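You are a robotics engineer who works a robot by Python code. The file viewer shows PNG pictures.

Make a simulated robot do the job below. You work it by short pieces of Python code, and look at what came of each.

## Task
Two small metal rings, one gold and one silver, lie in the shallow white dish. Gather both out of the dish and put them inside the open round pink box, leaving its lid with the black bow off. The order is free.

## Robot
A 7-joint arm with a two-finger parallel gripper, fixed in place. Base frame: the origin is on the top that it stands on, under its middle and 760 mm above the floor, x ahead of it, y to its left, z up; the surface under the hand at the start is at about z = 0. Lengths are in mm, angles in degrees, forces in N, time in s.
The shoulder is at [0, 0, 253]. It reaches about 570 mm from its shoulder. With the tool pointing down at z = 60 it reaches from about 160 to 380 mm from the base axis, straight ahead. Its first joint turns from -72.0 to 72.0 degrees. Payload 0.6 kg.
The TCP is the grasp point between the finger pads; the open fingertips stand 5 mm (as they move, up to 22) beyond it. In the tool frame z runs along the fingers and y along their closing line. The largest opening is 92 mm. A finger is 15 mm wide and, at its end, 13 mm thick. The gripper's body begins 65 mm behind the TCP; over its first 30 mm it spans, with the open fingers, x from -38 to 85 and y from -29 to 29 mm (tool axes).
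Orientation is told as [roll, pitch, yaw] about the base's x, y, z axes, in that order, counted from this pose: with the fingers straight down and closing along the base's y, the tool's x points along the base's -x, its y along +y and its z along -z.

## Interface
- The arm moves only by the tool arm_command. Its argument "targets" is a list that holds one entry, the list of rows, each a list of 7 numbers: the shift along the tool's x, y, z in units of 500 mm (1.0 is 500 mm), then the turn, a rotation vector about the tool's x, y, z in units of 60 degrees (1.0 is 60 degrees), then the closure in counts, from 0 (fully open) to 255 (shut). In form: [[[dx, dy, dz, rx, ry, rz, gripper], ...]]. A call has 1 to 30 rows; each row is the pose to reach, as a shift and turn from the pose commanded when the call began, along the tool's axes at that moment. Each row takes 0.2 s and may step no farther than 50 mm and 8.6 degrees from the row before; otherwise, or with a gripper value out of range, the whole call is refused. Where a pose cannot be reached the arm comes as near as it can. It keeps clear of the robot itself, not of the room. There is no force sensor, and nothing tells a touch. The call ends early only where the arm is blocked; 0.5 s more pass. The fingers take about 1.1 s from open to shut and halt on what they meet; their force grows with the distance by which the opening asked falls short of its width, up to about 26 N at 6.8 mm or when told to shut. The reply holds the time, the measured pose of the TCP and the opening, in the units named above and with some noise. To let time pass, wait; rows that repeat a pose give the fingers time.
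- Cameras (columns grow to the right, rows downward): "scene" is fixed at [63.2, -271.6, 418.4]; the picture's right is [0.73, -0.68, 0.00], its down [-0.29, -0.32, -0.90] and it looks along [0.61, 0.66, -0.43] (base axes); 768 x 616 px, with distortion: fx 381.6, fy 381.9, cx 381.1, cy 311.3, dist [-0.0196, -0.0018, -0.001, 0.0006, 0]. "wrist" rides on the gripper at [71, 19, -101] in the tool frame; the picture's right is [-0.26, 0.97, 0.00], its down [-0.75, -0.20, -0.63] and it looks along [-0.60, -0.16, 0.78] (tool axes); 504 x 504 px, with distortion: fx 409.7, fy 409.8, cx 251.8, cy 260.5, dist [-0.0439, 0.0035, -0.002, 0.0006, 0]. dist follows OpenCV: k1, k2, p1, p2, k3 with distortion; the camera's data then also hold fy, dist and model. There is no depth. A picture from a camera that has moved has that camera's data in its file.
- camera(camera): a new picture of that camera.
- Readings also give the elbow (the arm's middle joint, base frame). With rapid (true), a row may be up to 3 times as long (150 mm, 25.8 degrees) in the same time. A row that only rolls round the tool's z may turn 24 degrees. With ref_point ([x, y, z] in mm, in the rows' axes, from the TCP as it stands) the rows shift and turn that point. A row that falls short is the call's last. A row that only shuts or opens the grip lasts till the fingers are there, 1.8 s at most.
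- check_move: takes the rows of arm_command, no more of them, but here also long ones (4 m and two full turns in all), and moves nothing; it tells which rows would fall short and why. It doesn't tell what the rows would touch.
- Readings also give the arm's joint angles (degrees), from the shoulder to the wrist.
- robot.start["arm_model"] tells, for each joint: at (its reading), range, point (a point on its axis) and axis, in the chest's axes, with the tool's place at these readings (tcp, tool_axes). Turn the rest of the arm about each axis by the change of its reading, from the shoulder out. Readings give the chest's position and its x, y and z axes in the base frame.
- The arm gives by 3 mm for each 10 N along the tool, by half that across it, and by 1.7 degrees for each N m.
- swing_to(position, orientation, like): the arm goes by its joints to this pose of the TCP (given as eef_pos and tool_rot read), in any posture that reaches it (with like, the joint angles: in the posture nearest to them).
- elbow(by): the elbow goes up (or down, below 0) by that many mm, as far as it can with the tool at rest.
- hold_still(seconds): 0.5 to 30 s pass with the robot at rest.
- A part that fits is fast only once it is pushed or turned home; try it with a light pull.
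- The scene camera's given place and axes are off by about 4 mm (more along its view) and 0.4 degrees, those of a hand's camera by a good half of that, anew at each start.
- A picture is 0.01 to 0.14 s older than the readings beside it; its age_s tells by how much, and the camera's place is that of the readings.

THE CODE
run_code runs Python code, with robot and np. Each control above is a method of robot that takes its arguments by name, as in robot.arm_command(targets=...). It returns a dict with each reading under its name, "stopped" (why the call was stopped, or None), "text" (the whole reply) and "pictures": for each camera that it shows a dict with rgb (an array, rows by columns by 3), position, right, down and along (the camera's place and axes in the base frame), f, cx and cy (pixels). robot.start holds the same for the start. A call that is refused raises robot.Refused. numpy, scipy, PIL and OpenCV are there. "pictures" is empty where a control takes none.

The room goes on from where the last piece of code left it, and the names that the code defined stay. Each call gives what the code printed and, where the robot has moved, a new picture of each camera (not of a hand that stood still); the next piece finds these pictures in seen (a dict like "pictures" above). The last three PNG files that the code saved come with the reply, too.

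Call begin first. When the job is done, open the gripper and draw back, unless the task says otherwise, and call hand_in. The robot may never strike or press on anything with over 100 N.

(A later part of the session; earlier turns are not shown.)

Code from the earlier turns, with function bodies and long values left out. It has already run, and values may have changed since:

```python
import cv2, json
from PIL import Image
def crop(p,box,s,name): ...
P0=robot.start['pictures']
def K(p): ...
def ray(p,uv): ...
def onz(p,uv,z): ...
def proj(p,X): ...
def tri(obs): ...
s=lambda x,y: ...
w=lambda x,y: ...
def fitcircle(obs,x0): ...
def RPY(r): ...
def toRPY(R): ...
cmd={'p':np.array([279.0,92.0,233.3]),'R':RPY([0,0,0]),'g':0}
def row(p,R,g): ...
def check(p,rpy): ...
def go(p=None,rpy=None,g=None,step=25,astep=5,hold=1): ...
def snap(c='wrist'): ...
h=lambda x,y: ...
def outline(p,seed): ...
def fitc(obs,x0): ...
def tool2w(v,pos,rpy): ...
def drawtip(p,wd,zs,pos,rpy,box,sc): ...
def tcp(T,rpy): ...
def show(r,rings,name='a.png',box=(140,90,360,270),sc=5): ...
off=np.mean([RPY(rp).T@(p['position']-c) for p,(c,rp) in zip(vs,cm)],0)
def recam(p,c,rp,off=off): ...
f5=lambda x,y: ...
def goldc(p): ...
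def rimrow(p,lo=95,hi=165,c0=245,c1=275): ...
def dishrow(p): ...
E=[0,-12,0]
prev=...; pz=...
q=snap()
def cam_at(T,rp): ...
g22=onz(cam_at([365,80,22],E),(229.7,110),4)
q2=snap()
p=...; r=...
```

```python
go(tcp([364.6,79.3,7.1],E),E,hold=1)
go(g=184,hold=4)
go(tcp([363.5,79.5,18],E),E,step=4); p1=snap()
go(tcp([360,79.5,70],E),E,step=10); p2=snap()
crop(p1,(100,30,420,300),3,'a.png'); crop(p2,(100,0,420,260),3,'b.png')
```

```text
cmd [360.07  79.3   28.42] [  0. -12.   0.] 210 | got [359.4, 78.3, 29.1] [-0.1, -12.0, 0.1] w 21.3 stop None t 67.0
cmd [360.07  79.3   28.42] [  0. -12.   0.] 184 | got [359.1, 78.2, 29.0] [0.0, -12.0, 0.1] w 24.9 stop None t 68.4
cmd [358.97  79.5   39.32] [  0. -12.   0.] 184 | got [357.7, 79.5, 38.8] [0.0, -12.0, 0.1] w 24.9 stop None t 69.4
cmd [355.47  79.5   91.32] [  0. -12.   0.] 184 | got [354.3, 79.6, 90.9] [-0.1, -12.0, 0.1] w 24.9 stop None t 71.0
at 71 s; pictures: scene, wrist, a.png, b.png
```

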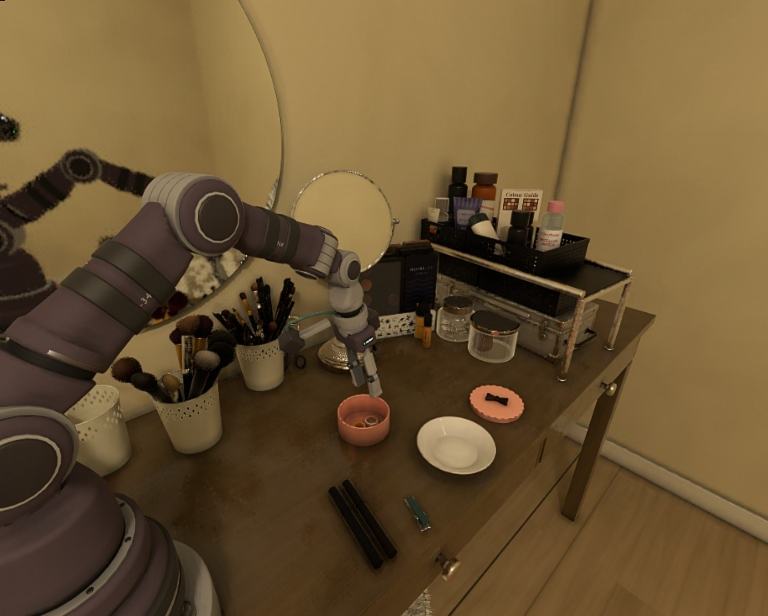

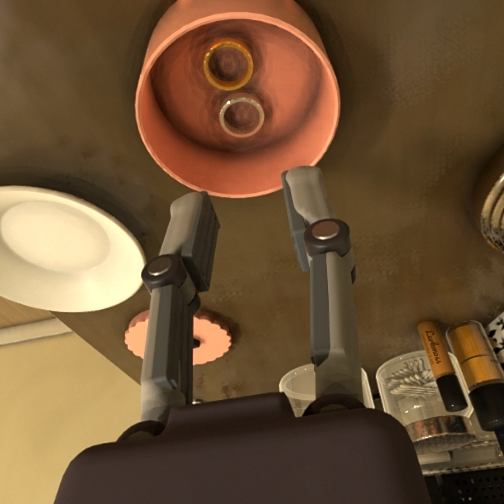

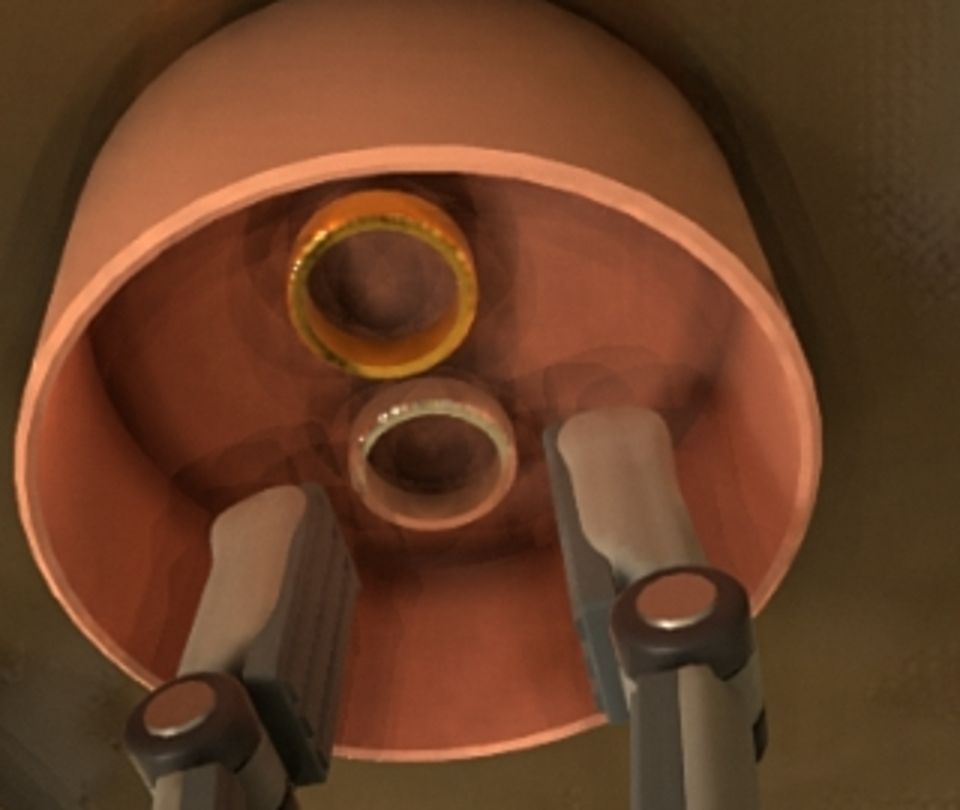

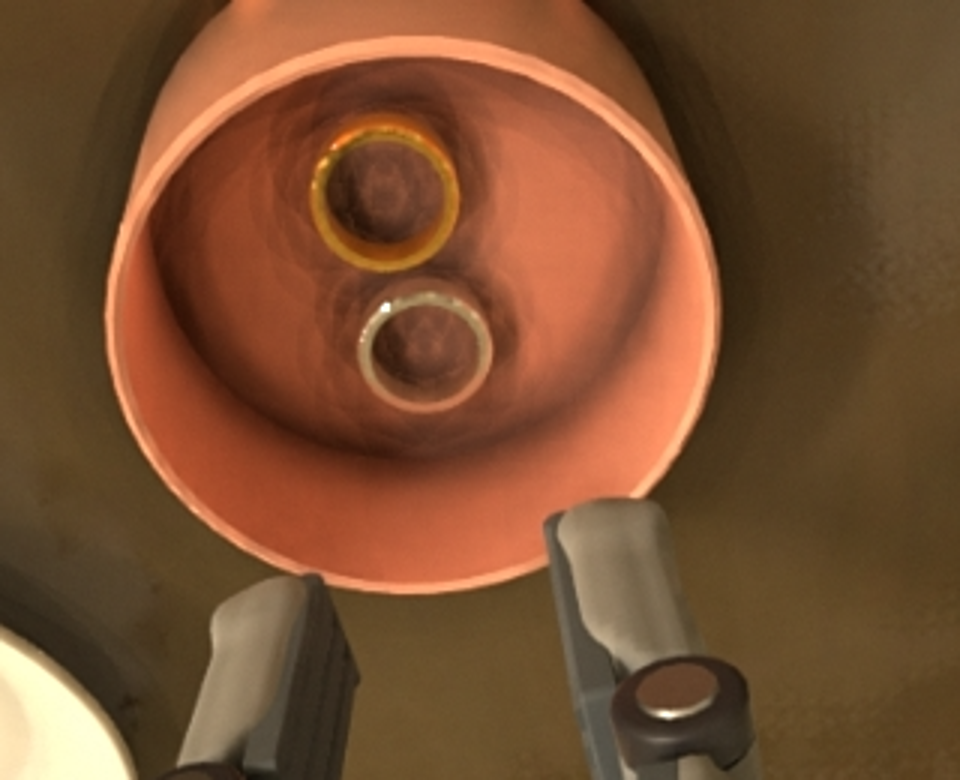

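```python
go([330,75,150],[0,-6,0],step=15)
go([279,92,233.3],[0,0,0],g=0,step=15,hold=3)
robot.hold_still(seconds=1)
s2=snap('scene'); w2=snap()
def pair(a,b,box,sc,name):
    im=np.hstack([np.array(Image.fromarray(x['rgb']).crop(box).resize(((box[2]-box[0])*sc,(box[3]-box[1])*sc),Image.BICUBIC)) for x in (a,b)]); Image.fromarray(im).save(name)
pair(P0['wrist'],w2,(70,90,330,360),3,'a.png')
d=np.abs(cv2.GaussianBlur(P0['scene']['rgb'],(3,3),0).astype(int)-cv2.GaussianBlur(s2['rgb'],(3,3),0)).max(2)
Image.fromarray((d*5).clip(0,255).astype(np.uint8)).save('b.png')
def boxc(p):
    a=p['rgb'][385:455,325:400].astype(float); m=((a[...,0]-a[...,1])>35).astype(np.uint8)
    c=max(cv2.findContours(m,cv2.RETR_EXTERNAL,cv2.CHAIN_APPROX_NONE)[0],key=len); M=cv2.moments(cv2.convexHull(c)); return onz(p,(325+M['m10']/M['m00'],385+M['m01']/M['m00']),22)
print('box shift',boxc(s2)-boxc(P0['scene']))
```

```text
cmd [330.  75. 150.] [ 0. -6.  0.] 184 | got [328.9, 74.9, 149.5] [0.1, -5.9, -0.1] w 24.9 stop None t 72.6
cmd [279.   92.  233.3] [0. 0. 0.] 0 | got [278.7, 92.4, 234.0] [-0.1, -0.3, 0.1] w 92.0 stop None t 74.7
box shift [ 0.17 -1.5   0.  ]
at 76 s; pictures: scene, wrist, a.png, b.png
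```

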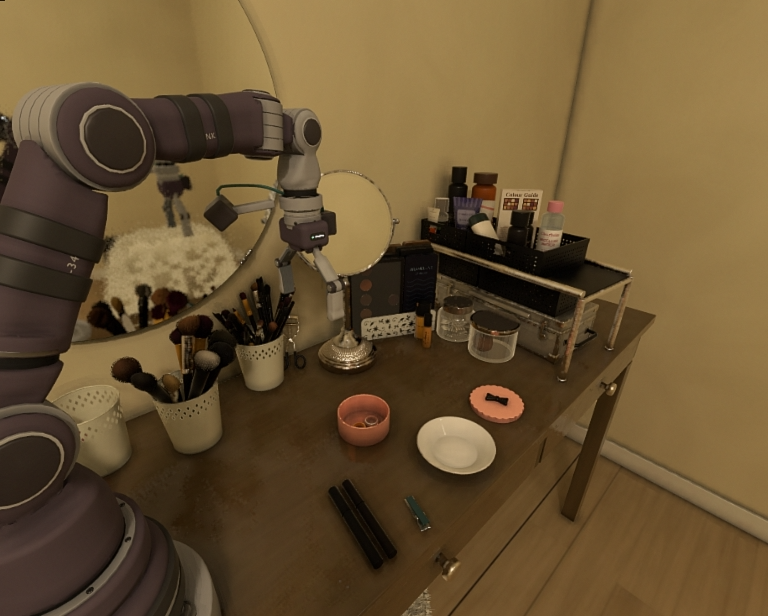

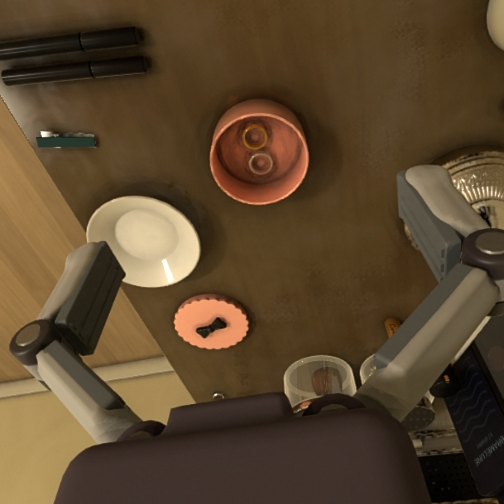

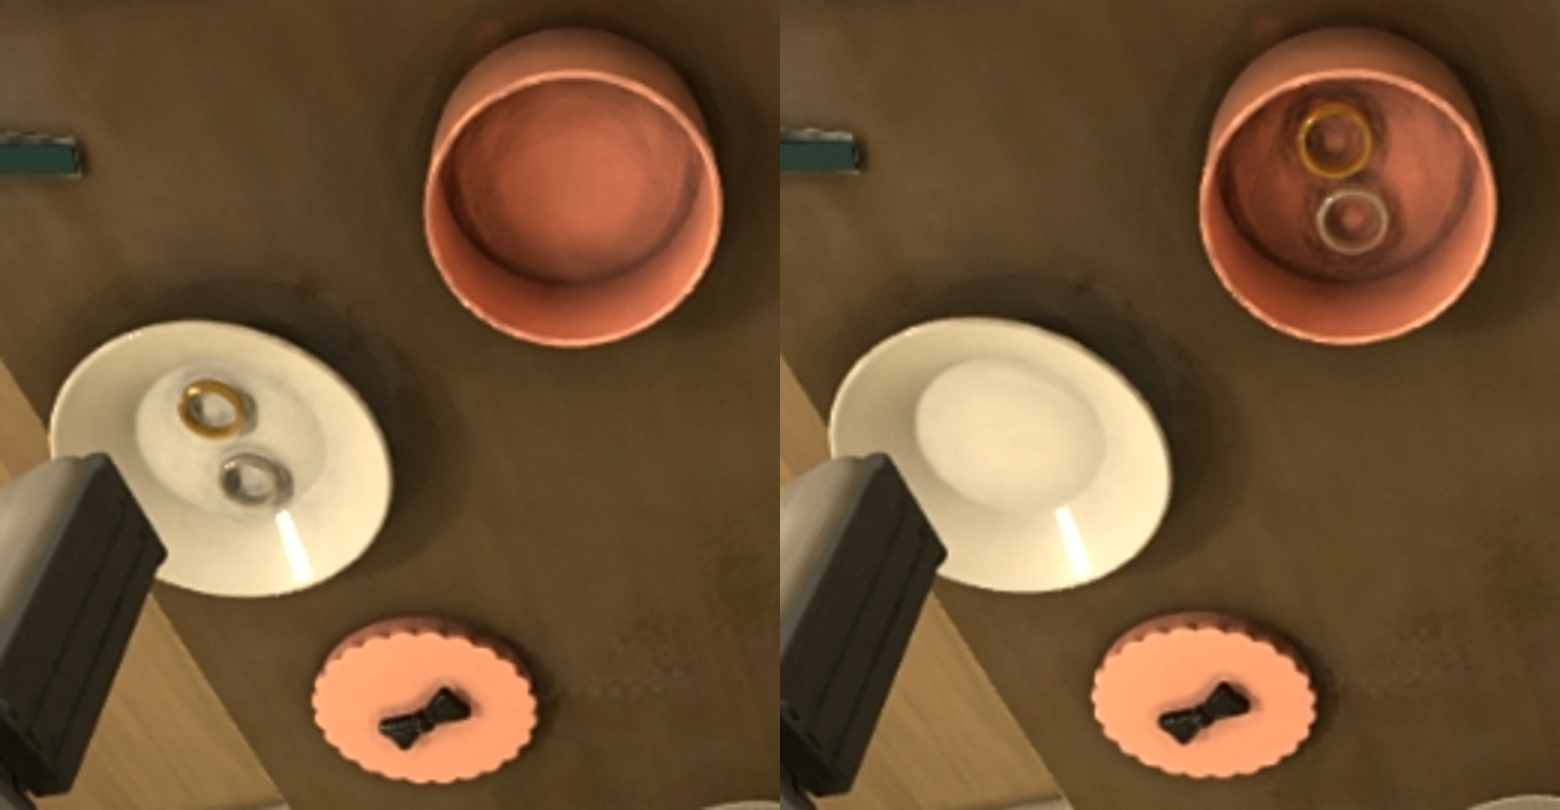

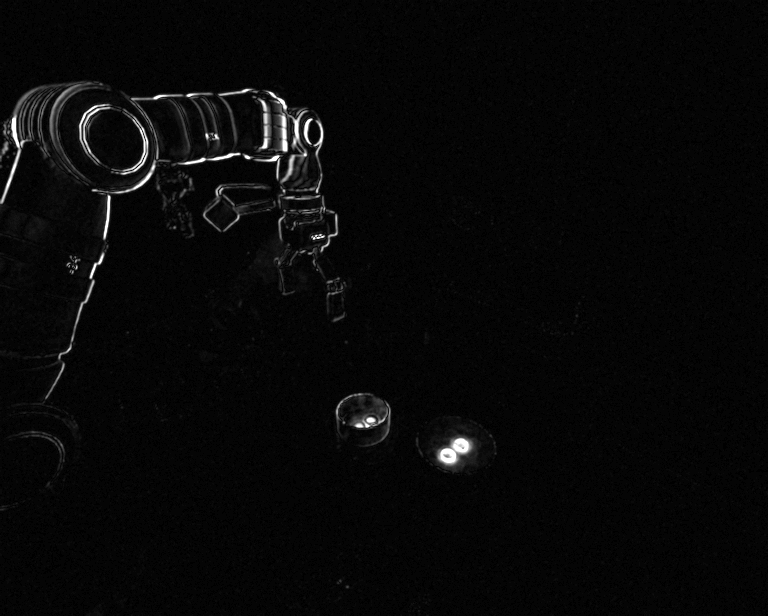

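Request:
hand_in()

```text
Handed in.
```

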